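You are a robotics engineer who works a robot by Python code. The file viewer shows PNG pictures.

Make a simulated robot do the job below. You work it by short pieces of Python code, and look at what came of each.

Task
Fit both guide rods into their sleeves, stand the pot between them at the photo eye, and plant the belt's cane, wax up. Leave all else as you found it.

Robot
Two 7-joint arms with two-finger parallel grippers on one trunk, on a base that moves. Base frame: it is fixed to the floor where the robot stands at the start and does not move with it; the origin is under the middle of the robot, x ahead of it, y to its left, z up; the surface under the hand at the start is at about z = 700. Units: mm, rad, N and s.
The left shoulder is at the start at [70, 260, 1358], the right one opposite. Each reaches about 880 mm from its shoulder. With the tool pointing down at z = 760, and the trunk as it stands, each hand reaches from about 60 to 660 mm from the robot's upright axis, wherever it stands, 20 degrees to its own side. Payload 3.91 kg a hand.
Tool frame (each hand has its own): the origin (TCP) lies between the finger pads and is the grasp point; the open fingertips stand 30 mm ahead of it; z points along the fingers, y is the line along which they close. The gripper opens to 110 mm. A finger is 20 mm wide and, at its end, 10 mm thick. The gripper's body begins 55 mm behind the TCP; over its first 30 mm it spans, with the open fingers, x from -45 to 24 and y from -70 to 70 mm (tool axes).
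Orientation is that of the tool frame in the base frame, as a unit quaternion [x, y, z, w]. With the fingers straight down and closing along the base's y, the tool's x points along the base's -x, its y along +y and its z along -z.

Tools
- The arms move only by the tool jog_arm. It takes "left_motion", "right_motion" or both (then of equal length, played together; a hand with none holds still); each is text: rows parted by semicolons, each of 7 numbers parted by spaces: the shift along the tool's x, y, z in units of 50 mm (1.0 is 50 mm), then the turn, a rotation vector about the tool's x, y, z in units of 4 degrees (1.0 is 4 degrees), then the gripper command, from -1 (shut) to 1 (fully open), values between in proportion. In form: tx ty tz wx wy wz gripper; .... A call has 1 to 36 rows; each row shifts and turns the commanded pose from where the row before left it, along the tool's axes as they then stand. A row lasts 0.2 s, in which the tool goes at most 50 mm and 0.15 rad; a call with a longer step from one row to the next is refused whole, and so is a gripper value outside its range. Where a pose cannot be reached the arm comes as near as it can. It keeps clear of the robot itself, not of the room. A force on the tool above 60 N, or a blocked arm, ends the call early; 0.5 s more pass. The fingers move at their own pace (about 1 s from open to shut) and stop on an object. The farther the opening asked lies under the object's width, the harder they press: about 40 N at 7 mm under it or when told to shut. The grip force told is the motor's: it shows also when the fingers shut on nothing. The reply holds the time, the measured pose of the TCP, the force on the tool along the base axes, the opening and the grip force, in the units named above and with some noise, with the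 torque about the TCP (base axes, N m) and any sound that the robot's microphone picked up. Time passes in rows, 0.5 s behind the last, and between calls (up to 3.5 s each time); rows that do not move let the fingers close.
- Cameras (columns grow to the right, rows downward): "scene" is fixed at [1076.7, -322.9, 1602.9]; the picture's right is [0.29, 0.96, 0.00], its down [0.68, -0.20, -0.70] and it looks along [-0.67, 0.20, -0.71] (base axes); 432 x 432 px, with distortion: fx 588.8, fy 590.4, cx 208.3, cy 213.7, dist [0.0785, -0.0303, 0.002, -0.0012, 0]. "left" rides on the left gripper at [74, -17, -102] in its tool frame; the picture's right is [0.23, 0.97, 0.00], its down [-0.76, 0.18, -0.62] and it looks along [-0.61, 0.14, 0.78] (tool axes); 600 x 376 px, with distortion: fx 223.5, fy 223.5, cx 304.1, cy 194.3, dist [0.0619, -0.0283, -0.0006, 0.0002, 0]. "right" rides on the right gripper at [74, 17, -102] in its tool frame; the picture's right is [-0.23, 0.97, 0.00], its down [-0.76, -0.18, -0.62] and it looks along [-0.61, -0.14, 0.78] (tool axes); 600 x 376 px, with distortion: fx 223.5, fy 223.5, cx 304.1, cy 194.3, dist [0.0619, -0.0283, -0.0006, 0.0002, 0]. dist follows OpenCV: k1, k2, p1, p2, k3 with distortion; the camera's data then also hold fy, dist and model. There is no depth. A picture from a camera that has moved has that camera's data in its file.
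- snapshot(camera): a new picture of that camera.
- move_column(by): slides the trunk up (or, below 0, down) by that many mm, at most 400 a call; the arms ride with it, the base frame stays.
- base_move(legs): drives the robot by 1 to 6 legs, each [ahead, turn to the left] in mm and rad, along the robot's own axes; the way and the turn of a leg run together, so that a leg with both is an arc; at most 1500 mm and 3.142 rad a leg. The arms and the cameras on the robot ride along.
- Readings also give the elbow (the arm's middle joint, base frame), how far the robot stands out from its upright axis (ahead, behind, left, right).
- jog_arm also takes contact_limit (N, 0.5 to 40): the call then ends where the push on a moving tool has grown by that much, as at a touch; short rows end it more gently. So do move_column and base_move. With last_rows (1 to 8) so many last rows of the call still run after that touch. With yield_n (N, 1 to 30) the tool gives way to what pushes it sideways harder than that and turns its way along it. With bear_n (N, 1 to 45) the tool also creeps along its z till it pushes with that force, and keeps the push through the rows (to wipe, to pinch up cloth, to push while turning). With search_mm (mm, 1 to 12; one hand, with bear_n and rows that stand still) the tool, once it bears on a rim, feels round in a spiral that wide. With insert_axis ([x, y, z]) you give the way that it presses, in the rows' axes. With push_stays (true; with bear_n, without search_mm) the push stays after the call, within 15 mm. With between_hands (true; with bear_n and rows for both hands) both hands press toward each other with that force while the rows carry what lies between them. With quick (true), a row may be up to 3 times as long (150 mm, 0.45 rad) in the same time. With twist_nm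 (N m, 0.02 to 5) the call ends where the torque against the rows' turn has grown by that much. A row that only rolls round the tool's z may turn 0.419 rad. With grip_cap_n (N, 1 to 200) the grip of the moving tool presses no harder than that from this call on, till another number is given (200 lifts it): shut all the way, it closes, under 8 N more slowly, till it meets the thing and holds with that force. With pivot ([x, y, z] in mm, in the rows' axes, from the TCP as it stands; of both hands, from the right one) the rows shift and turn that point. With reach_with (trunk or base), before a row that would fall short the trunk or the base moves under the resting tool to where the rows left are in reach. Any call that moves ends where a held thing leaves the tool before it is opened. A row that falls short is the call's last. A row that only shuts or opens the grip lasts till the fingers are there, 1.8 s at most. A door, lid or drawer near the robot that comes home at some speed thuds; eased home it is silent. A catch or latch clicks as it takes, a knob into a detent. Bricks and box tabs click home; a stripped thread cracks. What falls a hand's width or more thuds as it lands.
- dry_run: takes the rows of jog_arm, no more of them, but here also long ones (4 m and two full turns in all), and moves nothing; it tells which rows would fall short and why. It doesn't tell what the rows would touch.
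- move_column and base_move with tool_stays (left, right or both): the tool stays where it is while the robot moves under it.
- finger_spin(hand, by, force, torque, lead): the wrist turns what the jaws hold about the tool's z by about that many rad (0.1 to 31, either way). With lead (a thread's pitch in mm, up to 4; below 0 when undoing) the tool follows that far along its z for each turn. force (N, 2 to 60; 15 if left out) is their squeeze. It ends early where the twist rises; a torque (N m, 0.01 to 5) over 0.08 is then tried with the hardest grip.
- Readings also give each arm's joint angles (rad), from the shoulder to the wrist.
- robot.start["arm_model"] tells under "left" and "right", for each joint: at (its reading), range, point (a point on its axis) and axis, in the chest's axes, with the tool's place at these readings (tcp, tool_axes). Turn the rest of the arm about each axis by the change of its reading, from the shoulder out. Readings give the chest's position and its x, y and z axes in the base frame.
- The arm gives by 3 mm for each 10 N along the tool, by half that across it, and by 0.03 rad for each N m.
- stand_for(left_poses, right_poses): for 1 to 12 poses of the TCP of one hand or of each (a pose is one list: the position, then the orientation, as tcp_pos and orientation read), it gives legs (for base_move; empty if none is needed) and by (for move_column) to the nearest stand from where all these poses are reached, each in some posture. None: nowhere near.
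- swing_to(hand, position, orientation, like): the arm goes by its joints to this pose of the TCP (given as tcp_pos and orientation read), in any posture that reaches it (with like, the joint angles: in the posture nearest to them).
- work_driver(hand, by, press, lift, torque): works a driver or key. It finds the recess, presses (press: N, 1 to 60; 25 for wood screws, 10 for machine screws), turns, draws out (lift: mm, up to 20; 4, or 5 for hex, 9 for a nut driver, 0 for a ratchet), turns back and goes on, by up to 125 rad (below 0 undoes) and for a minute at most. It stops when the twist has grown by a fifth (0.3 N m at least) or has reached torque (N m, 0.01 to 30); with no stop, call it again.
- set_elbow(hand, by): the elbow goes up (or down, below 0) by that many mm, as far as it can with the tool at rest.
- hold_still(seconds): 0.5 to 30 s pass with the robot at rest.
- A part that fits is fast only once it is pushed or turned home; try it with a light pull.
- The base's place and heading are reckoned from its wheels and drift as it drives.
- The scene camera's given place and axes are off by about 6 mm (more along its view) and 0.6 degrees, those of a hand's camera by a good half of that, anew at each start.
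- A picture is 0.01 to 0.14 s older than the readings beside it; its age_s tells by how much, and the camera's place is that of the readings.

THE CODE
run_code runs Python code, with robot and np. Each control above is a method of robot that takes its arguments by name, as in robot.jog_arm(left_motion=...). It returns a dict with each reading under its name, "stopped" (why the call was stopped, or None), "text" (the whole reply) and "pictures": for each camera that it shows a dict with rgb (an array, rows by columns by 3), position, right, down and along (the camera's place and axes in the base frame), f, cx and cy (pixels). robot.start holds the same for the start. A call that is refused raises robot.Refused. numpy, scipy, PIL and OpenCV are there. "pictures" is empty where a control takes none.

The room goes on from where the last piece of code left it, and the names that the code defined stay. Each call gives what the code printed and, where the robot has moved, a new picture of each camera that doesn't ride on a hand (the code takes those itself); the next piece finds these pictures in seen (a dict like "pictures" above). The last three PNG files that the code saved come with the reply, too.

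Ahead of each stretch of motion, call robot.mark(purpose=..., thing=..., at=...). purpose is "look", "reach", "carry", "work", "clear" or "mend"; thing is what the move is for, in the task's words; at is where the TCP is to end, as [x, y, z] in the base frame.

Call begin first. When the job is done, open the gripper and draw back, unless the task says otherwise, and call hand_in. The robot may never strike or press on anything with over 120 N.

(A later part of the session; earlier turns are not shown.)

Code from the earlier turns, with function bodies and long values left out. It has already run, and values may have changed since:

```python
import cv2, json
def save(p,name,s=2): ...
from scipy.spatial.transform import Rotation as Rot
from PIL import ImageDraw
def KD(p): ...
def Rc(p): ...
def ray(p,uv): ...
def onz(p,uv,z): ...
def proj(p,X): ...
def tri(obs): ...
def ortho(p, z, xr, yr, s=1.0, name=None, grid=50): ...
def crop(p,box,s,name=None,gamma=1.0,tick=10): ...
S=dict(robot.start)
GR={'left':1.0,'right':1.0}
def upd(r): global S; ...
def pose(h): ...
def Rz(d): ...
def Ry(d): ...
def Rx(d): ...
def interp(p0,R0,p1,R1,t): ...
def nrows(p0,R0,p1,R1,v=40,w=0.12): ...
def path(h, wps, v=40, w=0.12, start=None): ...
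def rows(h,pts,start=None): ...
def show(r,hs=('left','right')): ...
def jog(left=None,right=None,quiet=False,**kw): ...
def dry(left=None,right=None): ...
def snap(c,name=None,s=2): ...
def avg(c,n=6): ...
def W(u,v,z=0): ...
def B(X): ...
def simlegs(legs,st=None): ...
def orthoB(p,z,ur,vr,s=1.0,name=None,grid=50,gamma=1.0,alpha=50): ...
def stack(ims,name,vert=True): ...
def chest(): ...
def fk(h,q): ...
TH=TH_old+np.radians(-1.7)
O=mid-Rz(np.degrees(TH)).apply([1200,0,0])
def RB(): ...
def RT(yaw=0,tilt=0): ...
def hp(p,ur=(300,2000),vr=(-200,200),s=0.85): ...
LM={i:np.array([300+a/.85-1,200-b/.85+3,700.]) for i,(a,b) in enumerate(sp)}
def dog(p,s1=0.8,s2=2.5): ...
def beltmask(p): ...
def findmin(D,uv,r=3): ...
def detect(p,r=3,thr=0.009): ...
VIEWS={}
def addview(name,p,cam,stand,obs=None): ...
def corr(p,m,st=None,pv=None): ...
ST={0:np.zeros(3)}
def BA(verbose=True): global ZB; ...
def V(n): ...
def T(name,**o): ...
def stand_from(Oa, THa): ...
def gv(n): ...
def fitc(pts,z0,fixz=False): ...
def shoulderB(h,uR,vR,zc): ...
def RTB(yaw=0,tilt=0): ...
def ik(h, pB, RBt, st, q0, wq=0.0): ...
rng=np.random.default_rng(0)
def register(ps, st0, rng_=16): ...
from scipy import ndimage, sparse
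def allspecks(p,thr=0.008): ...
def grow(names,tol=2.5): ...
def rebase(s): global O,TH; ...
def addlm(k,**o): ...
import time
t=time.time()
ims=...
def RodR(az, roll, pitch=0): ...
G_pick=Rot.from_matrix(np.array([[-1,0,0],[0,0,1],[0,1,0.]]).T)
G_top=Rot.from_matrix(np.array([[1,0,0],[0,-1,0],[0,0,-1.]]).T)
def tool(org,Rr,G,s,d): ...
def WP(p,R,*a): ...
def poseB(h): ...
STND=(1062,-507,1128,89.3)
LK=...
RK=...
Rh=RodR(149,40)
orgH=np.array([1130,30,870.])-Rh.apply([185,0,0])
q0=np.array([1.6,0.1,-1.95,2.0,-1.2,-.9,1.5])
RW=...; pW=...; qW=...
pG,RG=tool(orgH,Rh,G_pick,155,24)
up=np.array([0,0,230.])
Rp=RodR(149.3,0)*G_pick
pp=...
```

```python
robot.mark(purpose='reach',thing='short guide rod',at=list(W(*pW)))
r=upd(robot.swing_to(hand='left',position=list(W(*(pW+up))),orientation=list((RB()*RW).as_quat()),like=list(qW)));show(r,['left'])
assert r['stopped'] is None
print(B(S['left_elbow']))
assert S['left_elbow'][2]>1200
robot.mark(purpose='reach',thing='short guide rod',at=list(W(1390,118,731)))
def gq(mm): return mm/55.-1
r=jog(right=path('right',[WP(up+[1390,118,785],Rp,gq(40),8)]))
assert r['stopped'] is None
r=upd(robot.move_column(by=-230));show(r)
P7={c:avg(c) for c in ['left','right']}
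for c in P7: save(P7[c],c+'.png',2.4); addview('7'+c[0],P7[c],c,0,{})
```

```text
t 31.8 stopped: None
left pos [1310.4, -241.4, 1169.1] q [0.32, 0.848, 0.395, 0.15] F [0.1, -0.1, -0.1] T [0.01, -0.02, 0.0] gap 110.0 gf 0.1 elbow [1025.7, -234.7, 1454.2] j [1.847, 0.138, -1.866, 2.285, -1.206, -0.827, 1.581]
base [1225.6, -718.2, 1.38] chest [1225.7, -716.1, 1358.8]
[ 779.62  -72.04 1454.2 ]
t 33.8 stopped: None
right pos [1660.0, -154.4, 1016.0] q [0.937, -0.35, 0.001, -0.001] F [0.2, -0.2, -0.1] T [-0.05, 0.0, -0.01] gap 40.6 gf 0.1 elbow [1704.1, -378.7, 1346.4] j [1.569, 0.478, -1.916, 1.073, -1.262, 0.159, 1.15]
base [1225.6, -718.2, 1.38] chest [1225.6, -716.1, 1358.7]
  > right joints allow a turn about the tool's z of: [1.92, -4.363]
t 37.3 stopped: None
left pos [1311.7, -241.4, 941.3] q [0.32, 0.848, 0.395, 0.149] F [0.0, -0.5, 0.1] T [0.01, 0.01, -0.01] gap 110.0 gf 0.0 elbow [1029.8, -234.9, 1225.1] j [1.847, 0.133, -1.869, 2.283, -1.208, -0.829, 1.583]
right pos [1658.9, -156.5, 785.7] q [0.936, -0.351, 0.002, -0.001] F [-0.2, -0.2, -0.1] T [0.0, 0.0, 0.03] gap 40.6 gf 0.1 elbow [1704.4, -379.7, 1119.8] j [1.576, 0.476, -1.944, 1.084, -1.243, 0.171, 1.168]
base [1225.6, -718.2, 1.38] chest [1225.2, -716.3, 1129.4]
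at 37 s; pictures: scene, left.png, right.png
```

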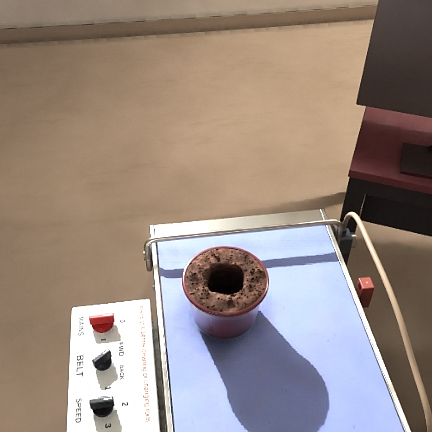

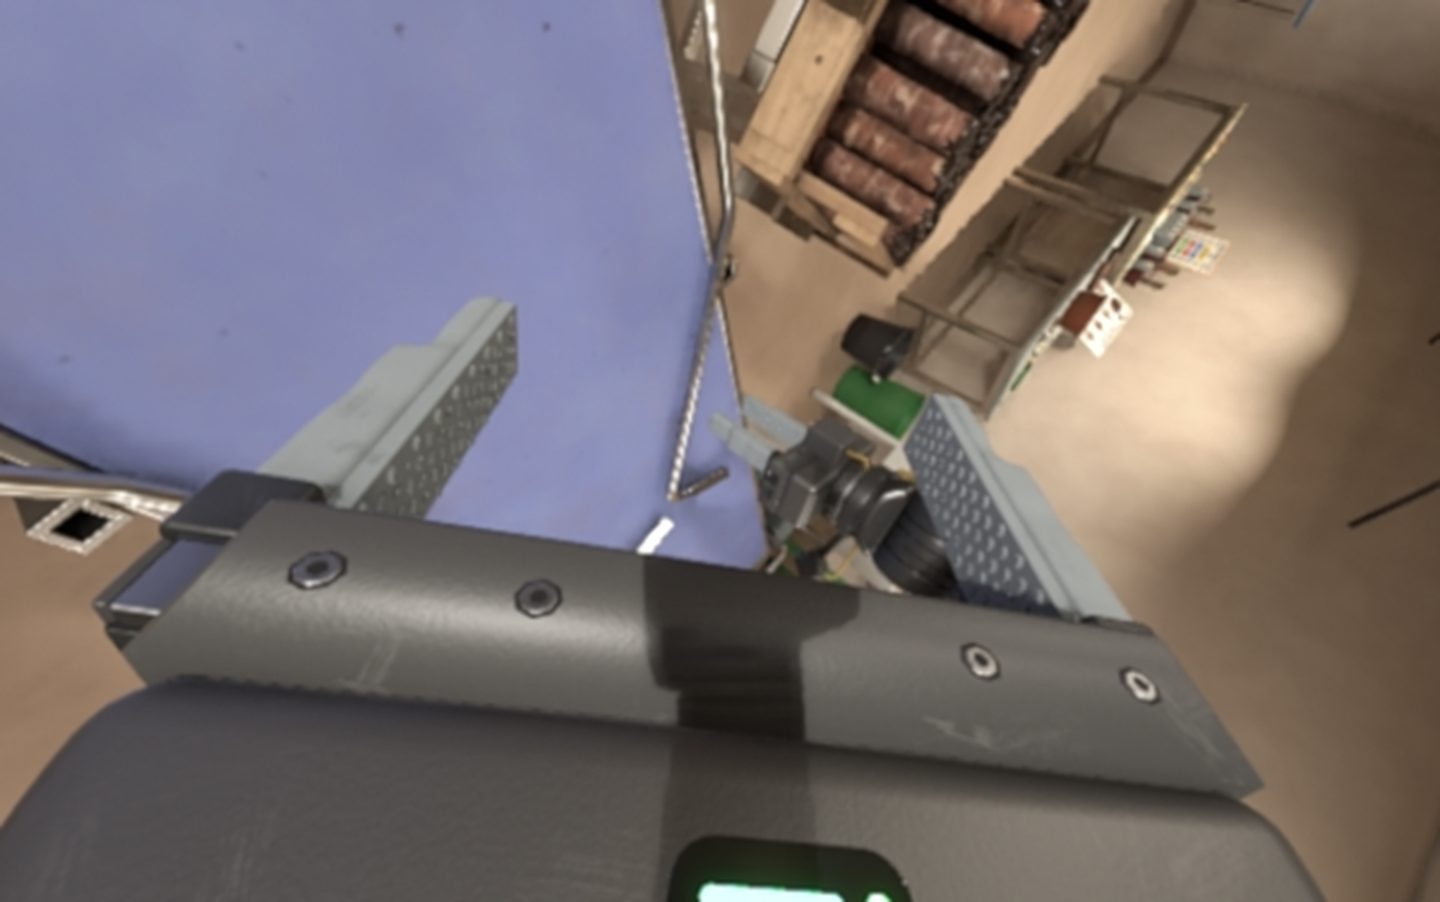

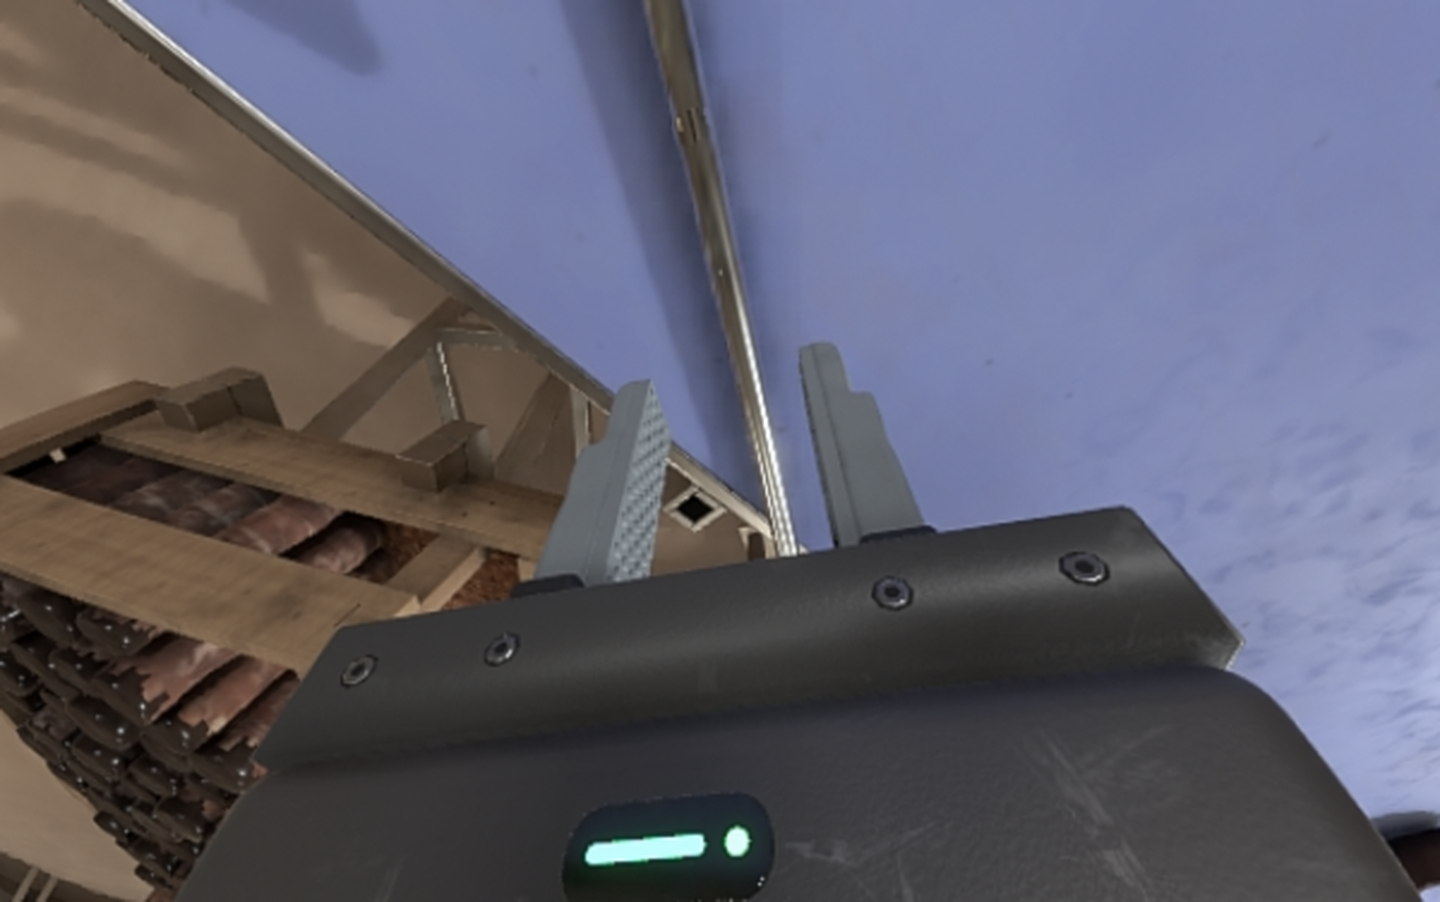

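```python
def orthoA(p,z,ur,vr,s):
    us=ur[0]+(np.arange(int(round((ur[1]-ur[0])*s)))+.5)/s; vs=vr[1]-(np.arange(int(round((vr[1]-vr[0])*s)))+.5)/s
    Vv,U=np.meshgrid(vs,us,indexing='ij')
    X=O+RB().apply(np.stack([U.ravel(),Vv.ravel(),np.full(U.size,z)],1))
    uv=np.nan_to_num(proj(p,X),nan=-100).astype(np.float32).reshape(U.shape+(2,))
    return cv2.remap(p['rgb'].astype(np.float32),uv[...,0],uv[...,1],cv2.INTER_CUBIC),U,Vv
def hole(q,k):
    c=LM[k];im,U,Vv=orthoA(q,c[2],(c[0]-14,c[0]+14),(c[1]-14,c[1]+14),5);g=im.mean(2)
    lo=np.percentile(g,5);thr=lo+.45*(np.percentile(g,55)-lo)
    lab,n=ndimage.label(ndimage.binary_opening(g<thr,iterations=6));m=lab==lab[70,70]
    X=np.array([U[m].mean(),Vv[m].mean(),c[2]]);print(k,X,'side',np.sqrt(m.sum())/5)
    return proj(q,W(*X))[0]
for n,k in [('7l','SN'),('7r','SF'),('6r','SF'),('6l','SF'),('5r','SF'),('4l','SN'),('4r','SN')]: VIEWS[n]['obs'][k]=hole(V(n),k)
grow(['7l','7r','5l','5r','6l','6r'],3.0)
BA();print(LM['SF'],LM['SN'])
stack([orthoB(V(n),708,(1260,1500),(40,190),3,grid=20,alpha=40) for n in ['7r','7l']],'c.png',False)
```

```text
SN [1150.02 -207.45  686.25] side 13.139254164525473
SF [1322.83  210.23  686.33] side 13.744817205041324
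SF [1321.38  209.35  686.33] side 12.798437404620925
SF [1320.33  208.1   686.33] side 11.704699910719626
SF [1320.95  209.5   686.33] side 12.302845199383759
SN [1149.63 -206.69  686.25] side 12.749901960407382
SN [1149.3  -206.08  686.25] side 13.047605144240071
3l 24 rms 0.26 [(14, 1.1), (24, 0.9)]
3r 25 rms 0.14 []
4l 15 rms 0.09 []
4r 33 rms 0.16 [(23, 0.8)]
1l 3 rms 0.09 []
1r 7 rms 0.25 []
5l 31 rms 0.21 [(62, 1.3)]
5r 36 rms 0.13 []
6l 24 rms 0.37 [(61, 2.3)]
6r 19 rms 0.12 []
7l 14 rms 0.12 []
7r 9 rms 0.13 []
left [1.17 0.44 1.39] [-0.07  0.01 -0.02] sd [0.53 0.58 0.79] [0.05 0.07 0.06]
right [ 0.4  -1.49 -4.  ] [ 0.01 -0.14 -0.08] sd [0.61 0.57 0.82] [0.05 0.06 0.06]
zb 699.8374603144356 0.7263888122450289 {0: (array([0., 0.]), np.float64(0.0)), 1: (array([ 23. , -40.9]), np.float64(-1.55)), 2: (array([0.58, 0.82]), np.float64(-0.07)), 3: (array([1.99, 4.03]), np.float64(-0.21))}
[1321.78  210.58  686.19] [1150.14 -206.42  686.81]
at 37 s; pictures: c.png
```

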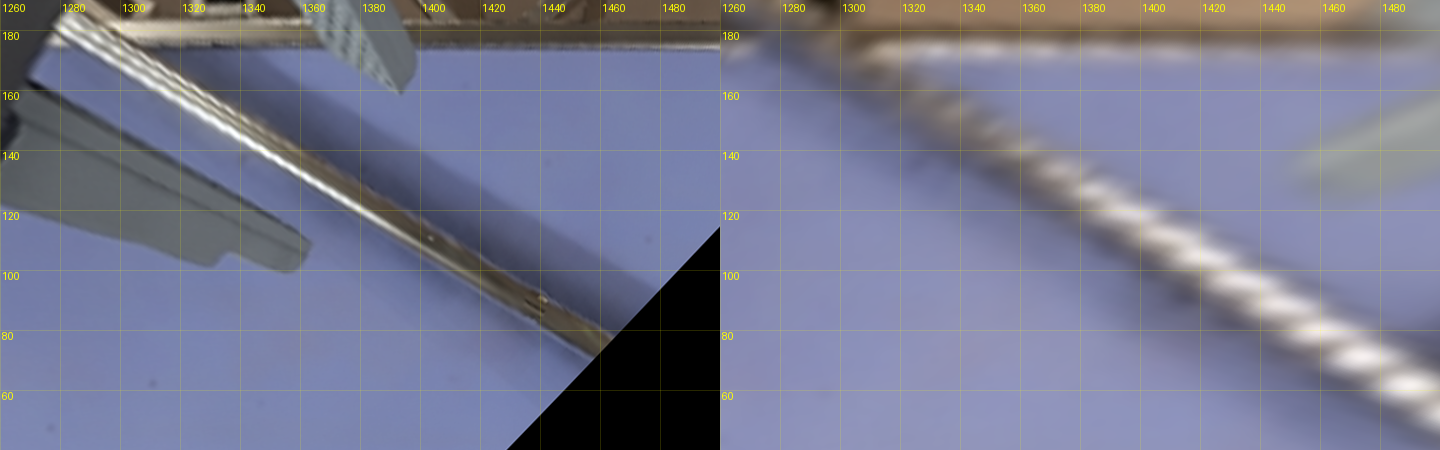

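```python
RODS={'B':dict(L1=328.,L2=160.,ang=26.,H=109.,hp=65.,w=13.5,ch=None),'A':dict(L1=438.,L2=200.,ang=-19.3,H=104.,hp=65.,w=13.5,ch=22.)}
def rodgeom(m):
    a=np.radians(m['ang']);b3=np.array([m['L1'],0,0]);end=b3+m['L2']*np.array([np.cos(a),np.sin(a),0])
    sq=Rz(m['ang']).apply(np.array([[1,1,0],[-1,1,0],[-1,-1,0],[1,-1,0.]])*m['w']/2)
    return dict(cyl=[(np.array([0,0,-(m['H']-m['hp'])]),np.array([0,0,-23.])),(np.array([26.,0,0]),b3),(b3,end)],top=sq+[0,0,-(m['H']-m['hp'])],bot=sq+[0,0,-m['H']])
def rodlines(q,m,org,Rr):
    g=rodgeom(m);cam=Rr.inv().apply(B(q['position'])-org);Ls=[]
    for a,b in g['cyl']:
        n=np.cross(b-a,cam-a);n*=5/np.linalg.norm(n)
        Ls+=[(a+n,b+n),(a-n,b-n)]
    Ls.append((b+n,b-n))
    vis=[np.dot(cam-(g['top'][i]+g['top'][(i+1)%4])/2,(g['top'][i]+g['top'][(i+1)%4])*[1,1,0])>0 for i in range(4)]
    for i in range(4):
        j=(i+1)%4
        if vis[i] or vis[i-1]: Ls.append((g['top'][i],g['bot'][i]))
        if vis[i] or cam[2]>g['top'][0][2]: Ls.append((g['top'][i],g['top'][j]))
        if vis[i] or cam[2]<g['bot'][0][2]: Ls.append((g['bot'][i],g['bot'][j]))
    return [(org+Rr.apply(a),org+Rr.apply(b)) for a,b in Ls]
def WB(X): return O+RB().apply(X)
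def over(q,Ls,box,s,gamma=.8,cols=None,tick=10):
    box=(max(0,int(box[0])),max(0,int(box[1])),min(600,int(box[2])),min(376,int(box[3])))
    im=crop(q,box,s,gamma=gamma,tick=tick);d=ImageDraw.Draw(im,'RGBA')
    for i,(a,b) in enumerate(Ls):
        uv=(proj(q,WB(np.linspace(a,b,24)))-box[:2]+.5)*s
        for k in range(23):
            if np.isfinite(uv[k:k+2]).all(): d.line([tuple(uv[k]),tuple(uv[k+1])],fill=(0,255,0,200) if cols is None else cols[i])
    return im
orgB=np.array([1523.5,36.5,708.5]);RrB=RodR(149.0,0,-0.5)
orgA=np.array([1574.5,-77.5,708.5]);RrA=RodR(193.0,0,-0.3)
ims=[]
for n,box,s in [('6r',(130,30,230,130),6),('5r',(125,35,235,190),4),('7r',(250,0,350,240),2.5)]:
    q=V(n);ims.append(over(q,rodlines(q,RODS['B'],orgB,RrB)+rodlines(q,RODS['A'],orgA,RrA),box,s))
stack(ims,'a.png',False)
ims=[]
for n,box,s in [('6l',(0,40,280,170),5),('4l',(40,115,400,210),4)]:
    q=V(n);ims.append(over(q,rodlines(q,RODS['B'],orgB,RrB)+rodlines(q,RODS['A'],orgA,RrA),box,s))
stack(ims,'b.png')
q=V('7l');over(q,rodlines(q,RODS['B'],orgB,RrB)+rodlines(q,RODS['A'],orgA,RrA),(250,0,330,240),5).save('c.png')
```

```text
at 37 s; pictures: a.png, b.png, c.png
```

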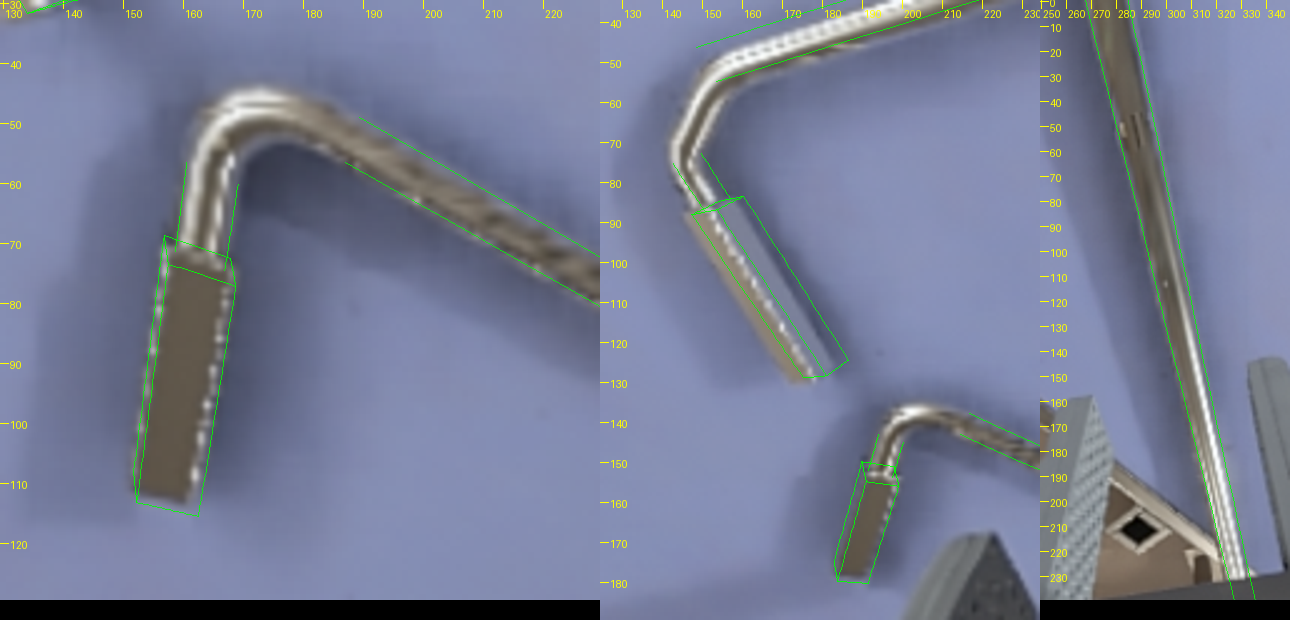

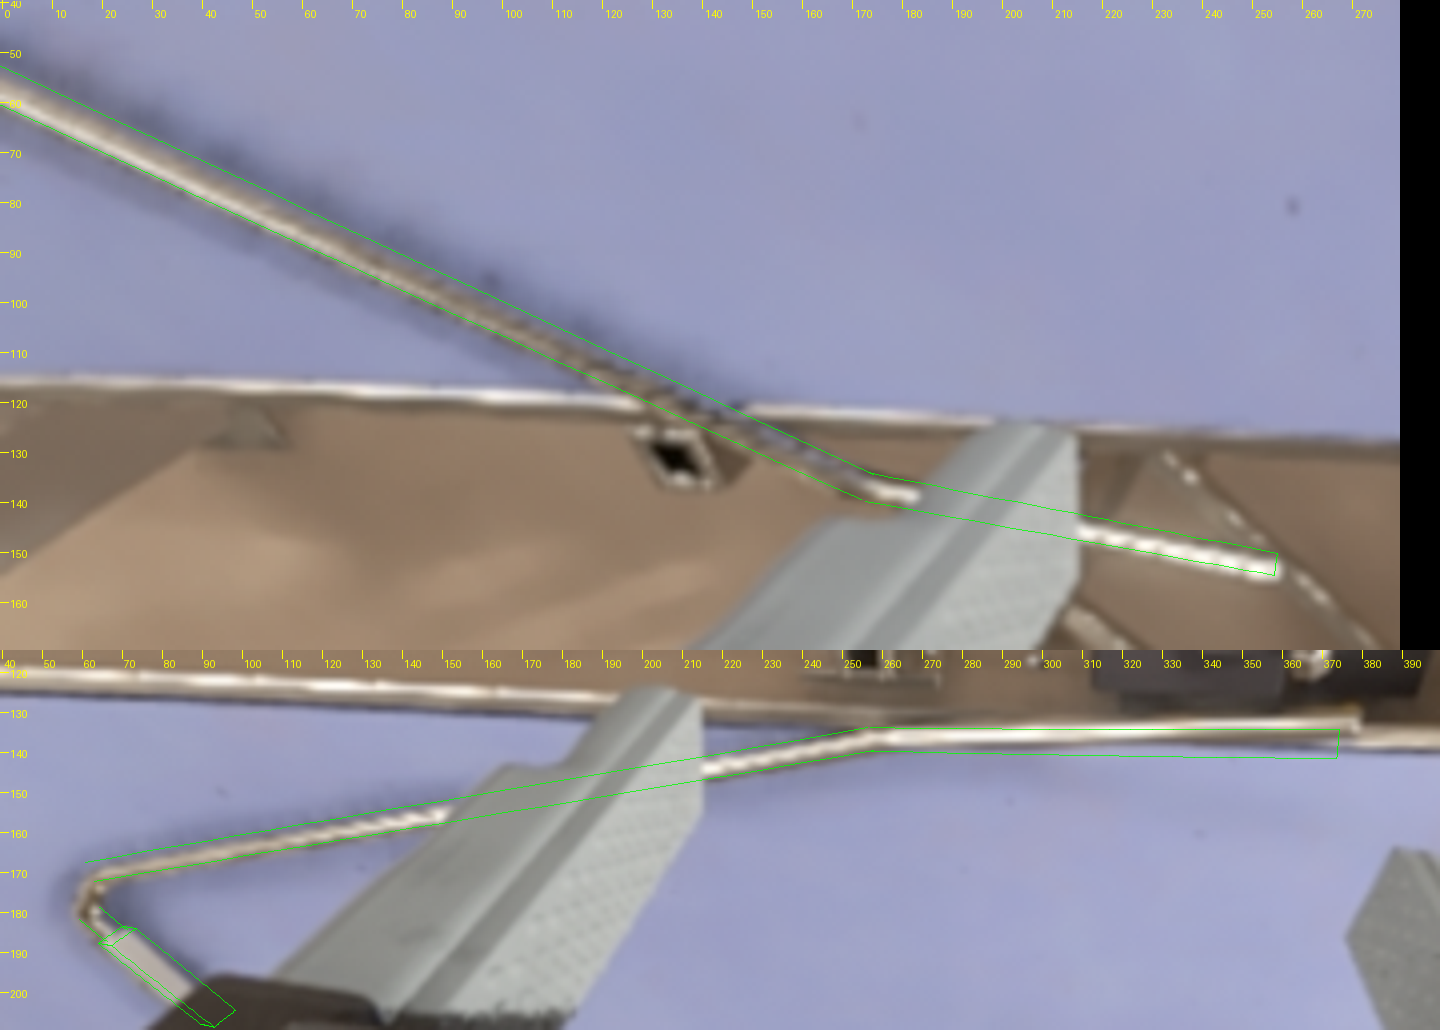

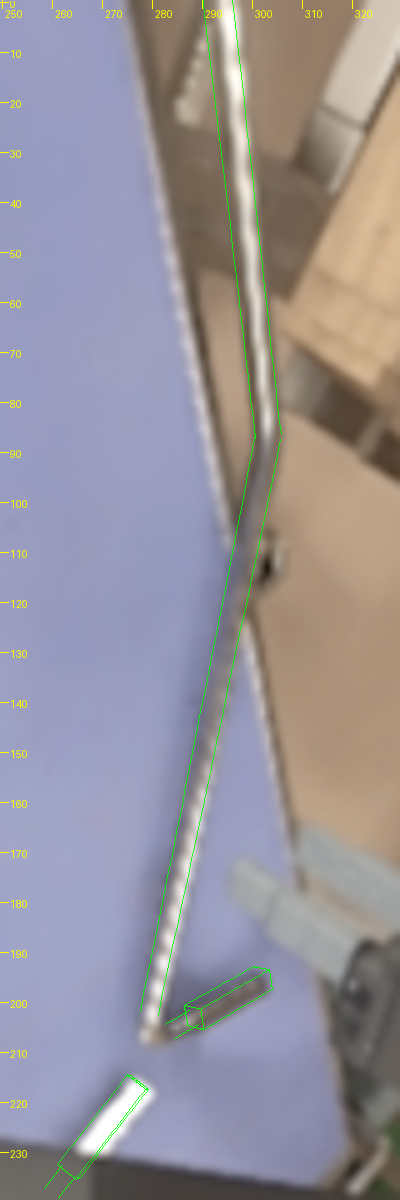

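```python
def meas(h,n=8):
    rs=[robot.snapshot(camera='scene') for i in range(n)]
    return rs
r=robot.snapshot(camera='scene');print([k for k in r if k!='pictures'])
Rp=RodR(149.0,0)*G_pick
g=orgB+RrB.apply([150,0,0]);g[2]=731.0;print(g)
r=jog(right=path('right',[WP(g+[0,0,12],Rp,gq(32),2),WP(g,Rp,gq(32),3)]),contact_limit=5)
print(poseB('right')[0])
```

```text
['stopped', 'text', 'taken']
[1394.93  113.75  731.  ]
t 40.1 stopped: None
right pos [1664.4, -162.1, 730.6] q [0.936, -0.351, -0.004, 0.0] F [0.3, -0.1, 0.3] T [-0.01, 0.06, 0.0] gap 32.6 gf 0.1 elbow [1700.0, -381.7, 1084.6] j [1.475, 0.469, -1.951, 1.018, -1.157, 0.147, 1.127]
base [1225.6, -718.2, 1.38] chest [1225.3, -716.1, 1129.3]
  > right joints allow a turn about the tool's z of: [2.094, -4.363]
[1394.69  114.76  730.6 ]
at 40 s; pictures: scene
```

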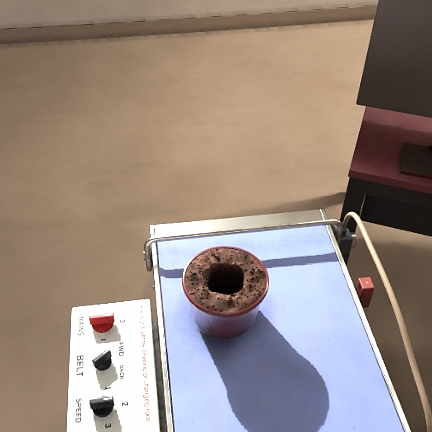

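```python
def grip(h,g,n=1,**kw):
    r=upd(robot.jog_arm(**{h+'_motion':'; '.join(['0 0 0 0 0 0 %.4f'%g]*n)},**kw));GR[h]=g;show(r,[h]);return r
r=grip('right',-1)
assert 5<r['right_finger_gap']<12
pg0,Rg0=poseB('right')
robot.mark(purpose='carry',thing='short guide rod',at=list(W(*pG)))
r=jog(right=path('right',[WP(pg0+[0,0,15],Rg0,-1,2),WP(pg0+[0,0,50],Rg0,-1,2)]))
P8={c:avg(c) for c in ['left','right']}
for c in P8: addview('8'+c[0],P8[c],c,0,{})
def inhand(p,R,org,Rr): return R.inv().apply(org-p),R.inv()*Rr
def rodpose(h,IH,pr=None):
    p,R=poseB(h) if pr is None else pr;return p+R.apply(IH[0]),R*IH[1]
IHr=inhand(pg0,Rg0,orgB,RrB);print(IHr[0])
o,Rr_=rodpose('right',IHr)
for n in ['8l','8r']:
    q=V(n);over(q,rodlines(q,RODS['B'],o,Rr_),(180,0,420,250),4).save(n+'.png')
```

```text
t 40.9 stopped: None
right pos [1664.9, -162.2, 730.2] q [0.936, -0.352, -0.004, 0.0] F [1.7, 0.0, -0.6] T [0.01, 0.0, -0.03] gap 11.2 gf 39.8 elbow [1702.2, -381.4, 1083.1] j [1.473, 0.469, -1.951, 1.016, -1.157, 0.148, 1.126]
base [1225.6, -718.2, 1.38] chest [1225.4, -716.3, 1129.3]
  > right joints allow a turn about the tool's z of: [2.094, -4.363]
t 42.4 stopped: None
right pos [1666.3, -163.8, 781.2] q [0.936, -0.352, -0.002, 0.003] F [0.9, 0.8, -2.8] T [-0.04, -0.01, 0.0] gap 11.1 gf 39.8 elbow [1708.9, -385.9, 1114.8] j [1.559, 0.503, -1.916, 1.098, -1.251, 0.152, 1.154]
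base [1225.6, -718.2, 1.38] chest [1225.7, -715.9, 1129.3]
  > right joints allow a turn about the tool's z of: [1.92, -4.363]
[150.43   1.43  20.58]
at 42 s; pictures: scene, 8l.png, 8r.png
```

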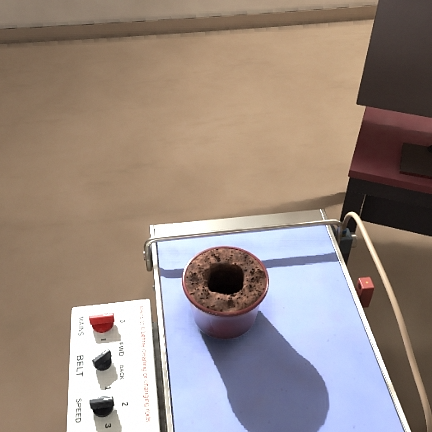

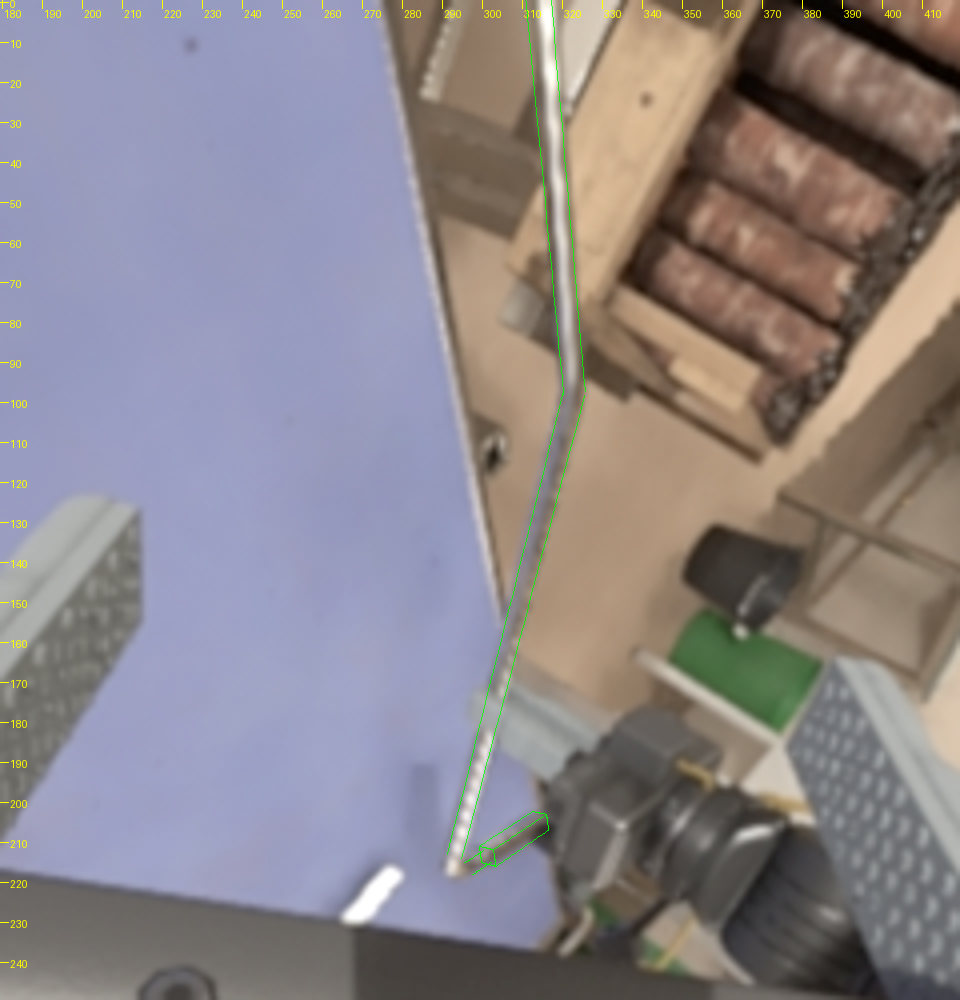

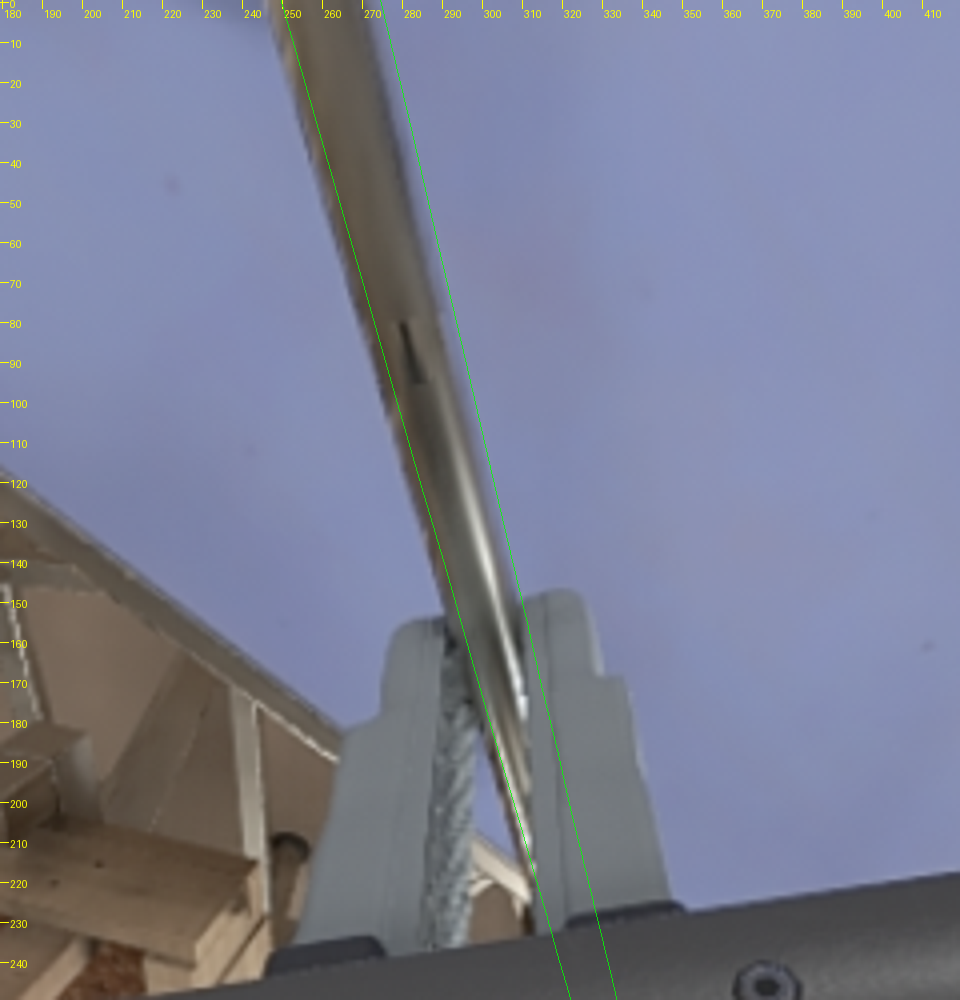

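```python
IHr=(np.array([150.4,0.2,20.6]),IHr[1])
def toolfor(org,Rr,IH):
    R=Rr*IH[1].inv();return np.array(org,float)-R.apply(IH[0]),R
pG,RG=toolfor(orgH,Rh,IHr)
p,R=poseB('right')
mid,Rm=interp(p,R,pG,RG,.2);mid[2]=840
Rt=path('right',[WP(mid,Rm,-1,3),WP(pG,RG,-1,7)])
pN,RN=tool(orgH,Rh,G_top,210,60)
Lt=path('left',[WP(*poseB('left'),gq(45),5),WP(pN,RN,gq(45),5)])
pT,RT_=tool(orgH,Rh,G_top,210,14)
dry(Lt+[WP(pT,RT_,gq(45))],Rt+Rt[-1:])
```

```text
every row is in reach
at 42 s; pictures: scene
```

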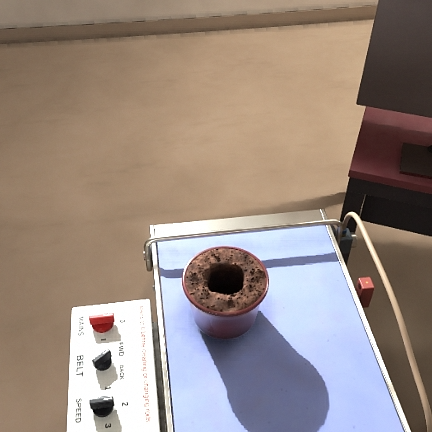

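```python
r=jog(Lt,Rt)
def look(n,cams=('left','right'),k=6):
    for c in cams: addview(n+c[0],avg(c,k),c,0,{});VIEWS[n+c[0]]['tcp']={h:poseB(h) for h in ('left','right')}
look('9')
o,Rr_=rodpose('right',IHr);print(inhand(*poseB('left'),o,Rr_)[0],np.degrees((poseB('left')[1].inv()*Rr_*G_top).as_rotvec()))
for n in ['9l','9r']:
    q=V(n);over(q,rodlines(q,RODS['B'],o,Rr_),(0,0,600,300),2.4,tick=50).save(n+'.png')
```

```text
t 45.1 stopped: None
left pos [1338.9, -215.5, 909.3] q [0.32, 0.849, 0.394, 0.149] F [-1.2, 0.7, 0.3] T [-0.01, 0.05, 0.0] gap 45.4 gf 0.0 elbow [1028.4, -228.2, 1172.0] j [1.721, 0.143, -1.857, 2.108, -1.075, -0.859, 1.316]
right pos [1424.6, -208.4, 886.7] q [0.878, -0.335, -0.128, 0.316] F [0.0, 0.1, -3.0] T [-0.01, -0.06, -0.02] gap 11.1 gf 40.0 elbow [1592.9, -331.1, 1174.9] j [1.738, 0.152, -2.11, 1.094, -1.22, 1.072, 1.487]
base [1225.6, -718.2, 1.38] chest [1226.1, -716.7, 1128.6]
  > left joints allow a turn about the tool's z of: [4.538, -1.745]
  > right joints allow a turn about the tool's z of: [1.571, -5.061]
[-209.64   -0.74   61.75] [-0.48 -0.23  0.14]
at 45 s; pictures: scene, 9l.png, 9r.png
```

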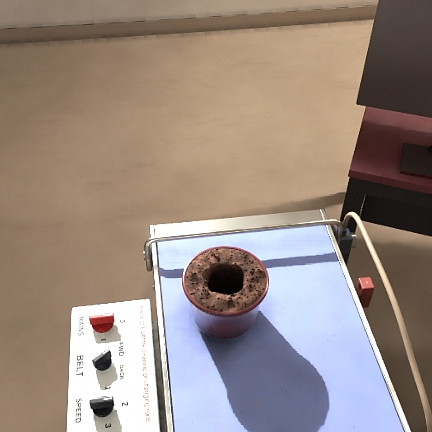

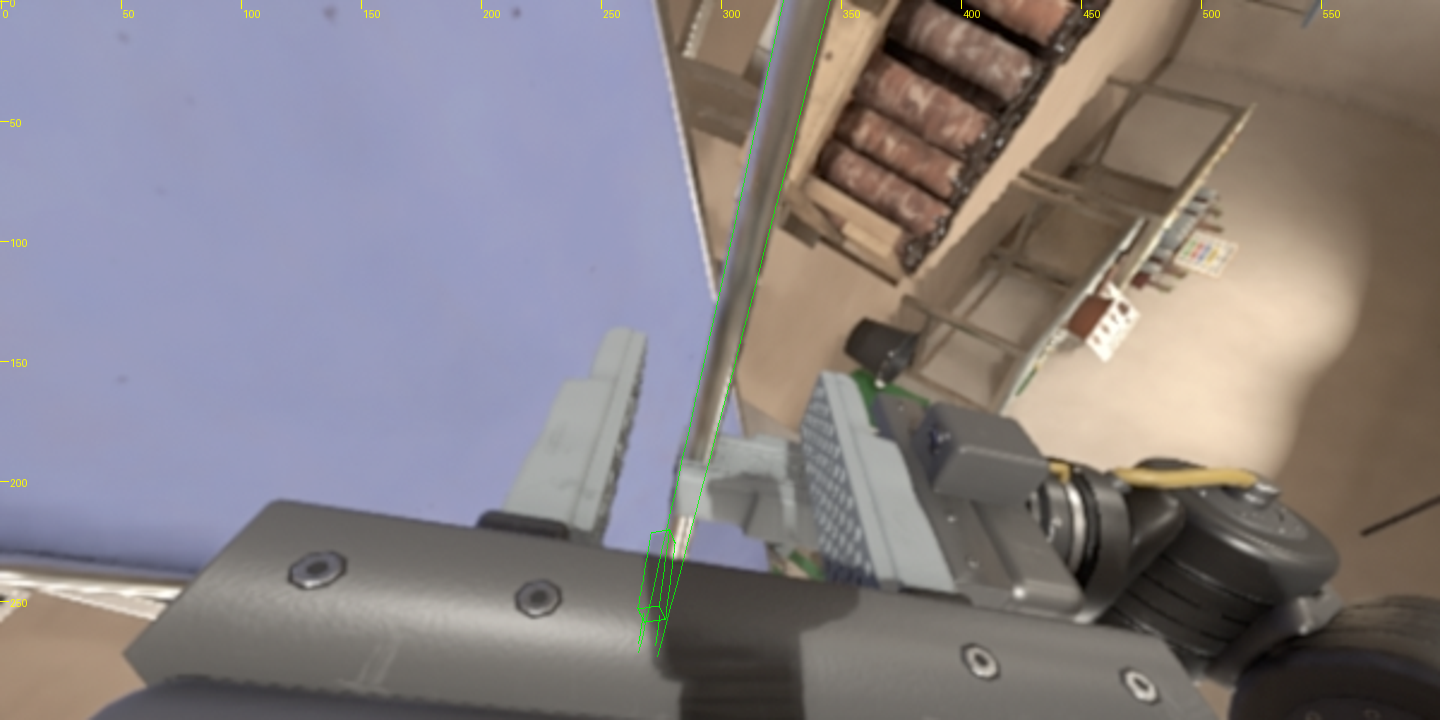

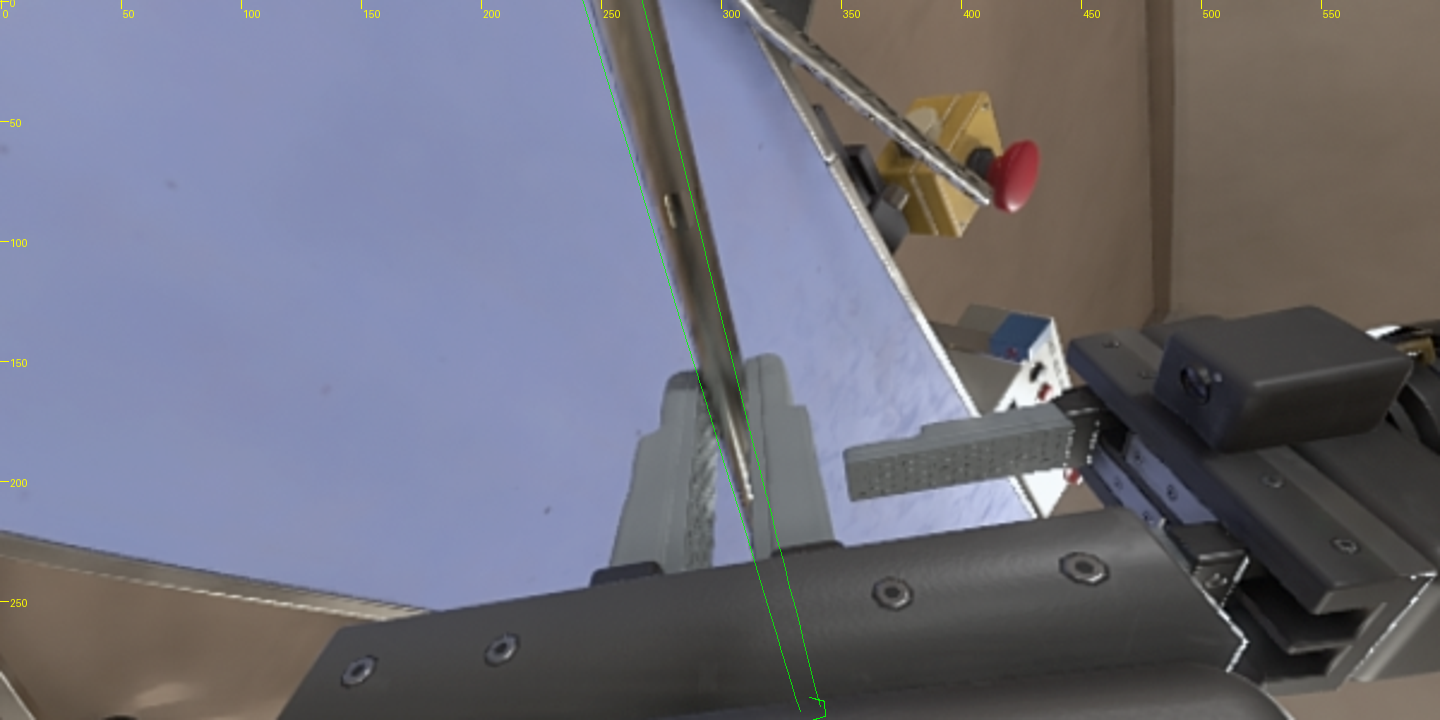

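```python
ps=[robot.snapshot(camera='right')['pictures']['right'] for i in range(8)]
print(np.array([p['position'] for p in ps]),np.degrees(np.std([p['along'] for p in ps],0)))
for h in ['left','right']:
    p,R=pose(h);v=VIEWS['9'+h[0]]['p'];print(R.inv().apply(v['position']-p),np.round(R.inv().apply(Rc(v).T),4).tolist())
robot.mark(purpose='reach',thing='short guide rod (hand-over)',at=list(W(*pT)))
r=jog(left=path('left',[WP(pT,RT_,gq(30),3)]))
look('10')
o,Rr_=rodpose('right',IHr);print(inhand(*poseB('left'),o,Rr_)[0],np.degrees((poseB('left')[1].inv()*Rr_*G_top).as_rotvec()))
for h in ['left','right']:
    p,R=pose(h);v=VIEWS['10'+h[0]]['p'];print(R.inv().apply(v['position']-p),np.round(R.inv().apply(Rc(v).T),4).tolist())
stack([over(V(n),rodlines(V(n),RODS['B'],o,Rr_),(200,0,400,260),3.5,tick=50) for n in ['10l','10r']],'a.png',False)
```

```text
[[1513.9 -219.6  976.2]
 [1513.9 -219.6  976.2]
 [1513.9 -219.6  976.2]
 [1513.9 -219.6  976.2]
 [1513.9 -219.6  976.2]
 [1513.9 -219.6  976.2]
 [1513.9 -219.6  976.2]
 [1513.9 -219.6  976.2]] [0. 0. 0.]
[ 72.94 -16.75 -98.63] [[0.225, 0.9744, 0.0005], [-0.7625, 0.1765, -0.6223], [-0.6064, 0.1396, 0.7828]]
[  72.65   18.49 -102.43] [[-0.2258, 0.9742, 0.0004], [-0.761, -0.1762, -0.6244], [-0.6082, -0.1413, 0.7811]]
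t 46.3 stopped: None
left pos [1365.4, -189.3, 878.1] q [0.321, 0.847, 0.397, 0.149] F [-1.2, 0.7, -0.4] T [-0.01, 0.01, 0.0] gap 30.3 gf 0.2 elbow [1024.6, -226.1, 1138.4] j [1.621, 0.145, -1.868, 1.946, -0.901, -0.871, 1.059]
base [1225.6, -718.2, 1.38] chest [1225.7, -716.8, 1128.6]
  > left joints allow a turn about the tool's z of: [4.363, -2.269]
[-207.07   -0.27   13.  ] [-0.12 -0.26 -0.08]
[  75.25  -17.48 -101.86] [[0.2262, 0.9741, -0.0013], [-0.7636, 0.1765, -0.6212], [-0.6049, 0.1416, 0.7837]]
[  72.65   18.49 -102.43] [[-0.2257, 0.9742, 0.0015], [-0.7612, -0.1754, -0.6244], [-0.608, -0.1421, 0.7812]]
at 46 s; pictures: scene, a.png
```

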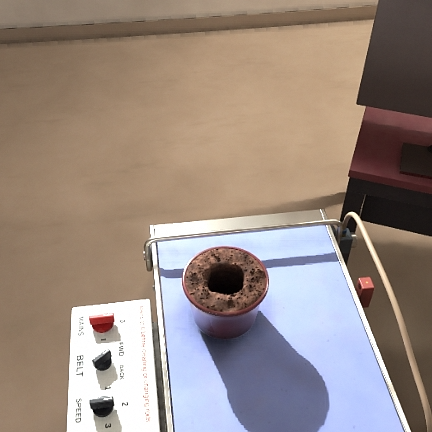

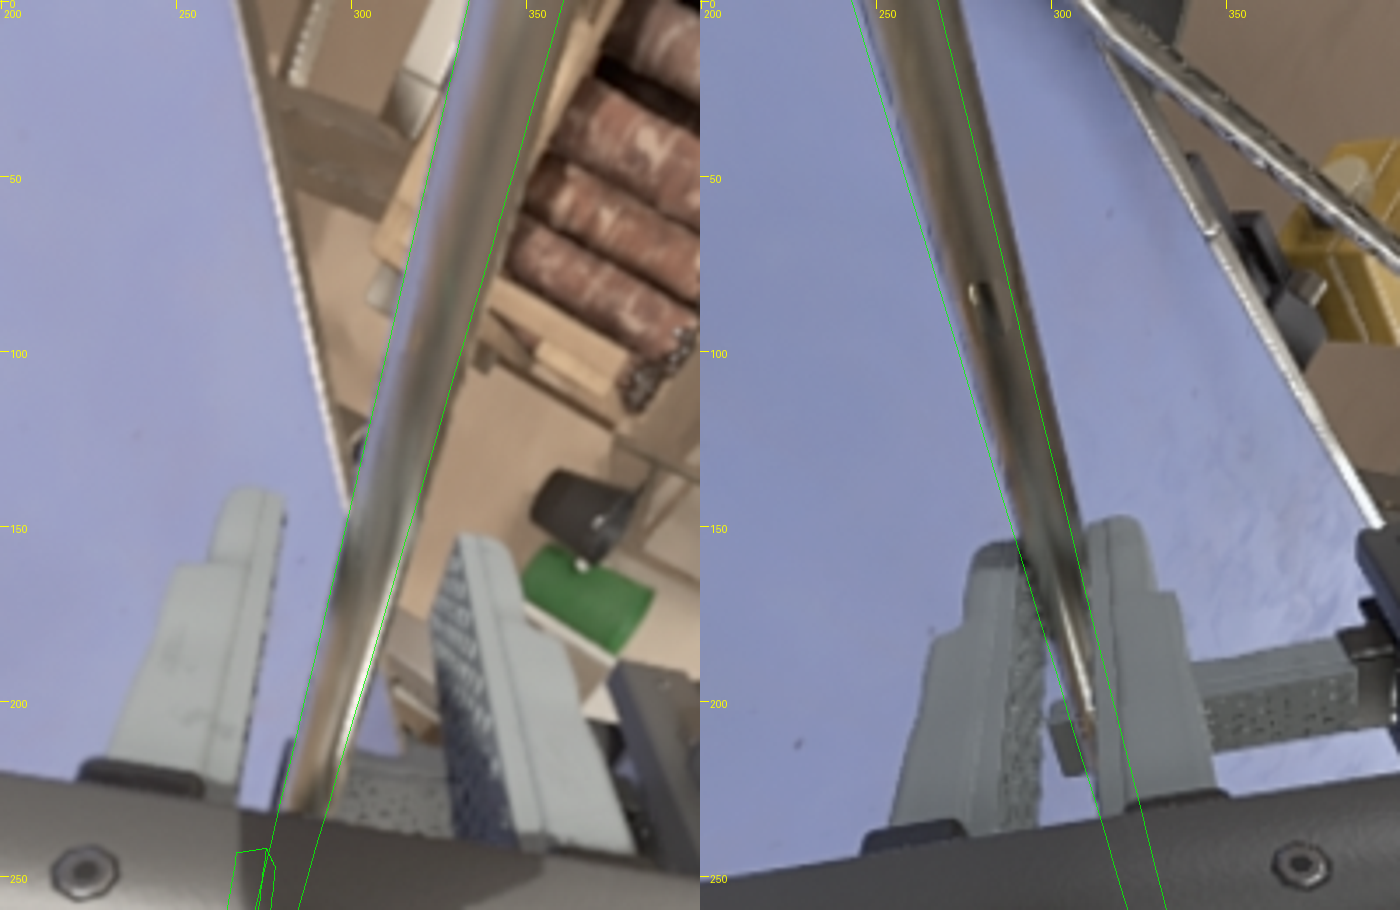

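```python
r=grip('left',-1)
print(r['right_force'],r['right_ft_torque'])
assert 8<r['left_finger_gap']<13
robot.mark(purpose='clear',thing='short guide rod (hand-over)',at=list(pose('right')[0]))
r=grip('right',gq(36),2)
print(r['left_force'],r['left_ft_torque'],r['left_finger_gap'])
IHl=(np.array([-209.,0,14.]),G_top.inv())
q=V('9r')
A5=T('A end',v4l=(378.5,133),v9r=(410.5,83))
print(V('9r')['position'],B(V('9r')['position']))
stack([orthoB(V(n),708,(1100,1600),(-220,-50),2.8,grid=20,alpha=40) for n in ['4r','4l','5r']],'c.png')
```

```text
t 47.0 stopped: None
left pos [1365.7, -189.0, 877.7] q [0.321, 0.847, 0.397, 0.149] F [-0.5, 0.6, 0.3] T [-0.01, 0.0, -0.01] gap 10.8 gf 39.8 elbow [1028.4, -222.8, 1139.1] j [1.621, 0.145, -1.868, 1.944, -0.899, -0.871, 1.058]
base [1225.6, -718.2, 1.38] chest [1225.9, -716.5, 1128.6]
  > left joints allow a turn about the tool's z of: [4.363, -2.269]
[-0.3, 0.6, -2.8] [0.01, -0.06, -0.03]
t 48.0 stopped: None
right pos [1424.4, -208.5, 887.1] q [0.878, -0.335, -0.128, 0.316] F [0.3, 0.6, 0.7] T [-0.06, -0.01, 0.02] gap 36.3 gf 0.0 elbow [1594.4, -331.1, 1176.7] j [1.738, 0.152, -2.108, 1.098, -1.222, 1.07, 1.487]
base [1225.6, -718.2, 1.38] chest [1225.9, -716.6, 1128.6]
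  > right joints allow a turn about the tool's z of: [1.571, -5.061]
[0.0, 0.3, 0.0] [0.02, 0.07, -0.01] 10.8
A end [ 954.63 -220.5   762.56] [1.8, 1.8]
[1516.82 -221.6   978.62] [1260.29   29.57  978.62]
at 48 s; pictures: scene, c.png
```

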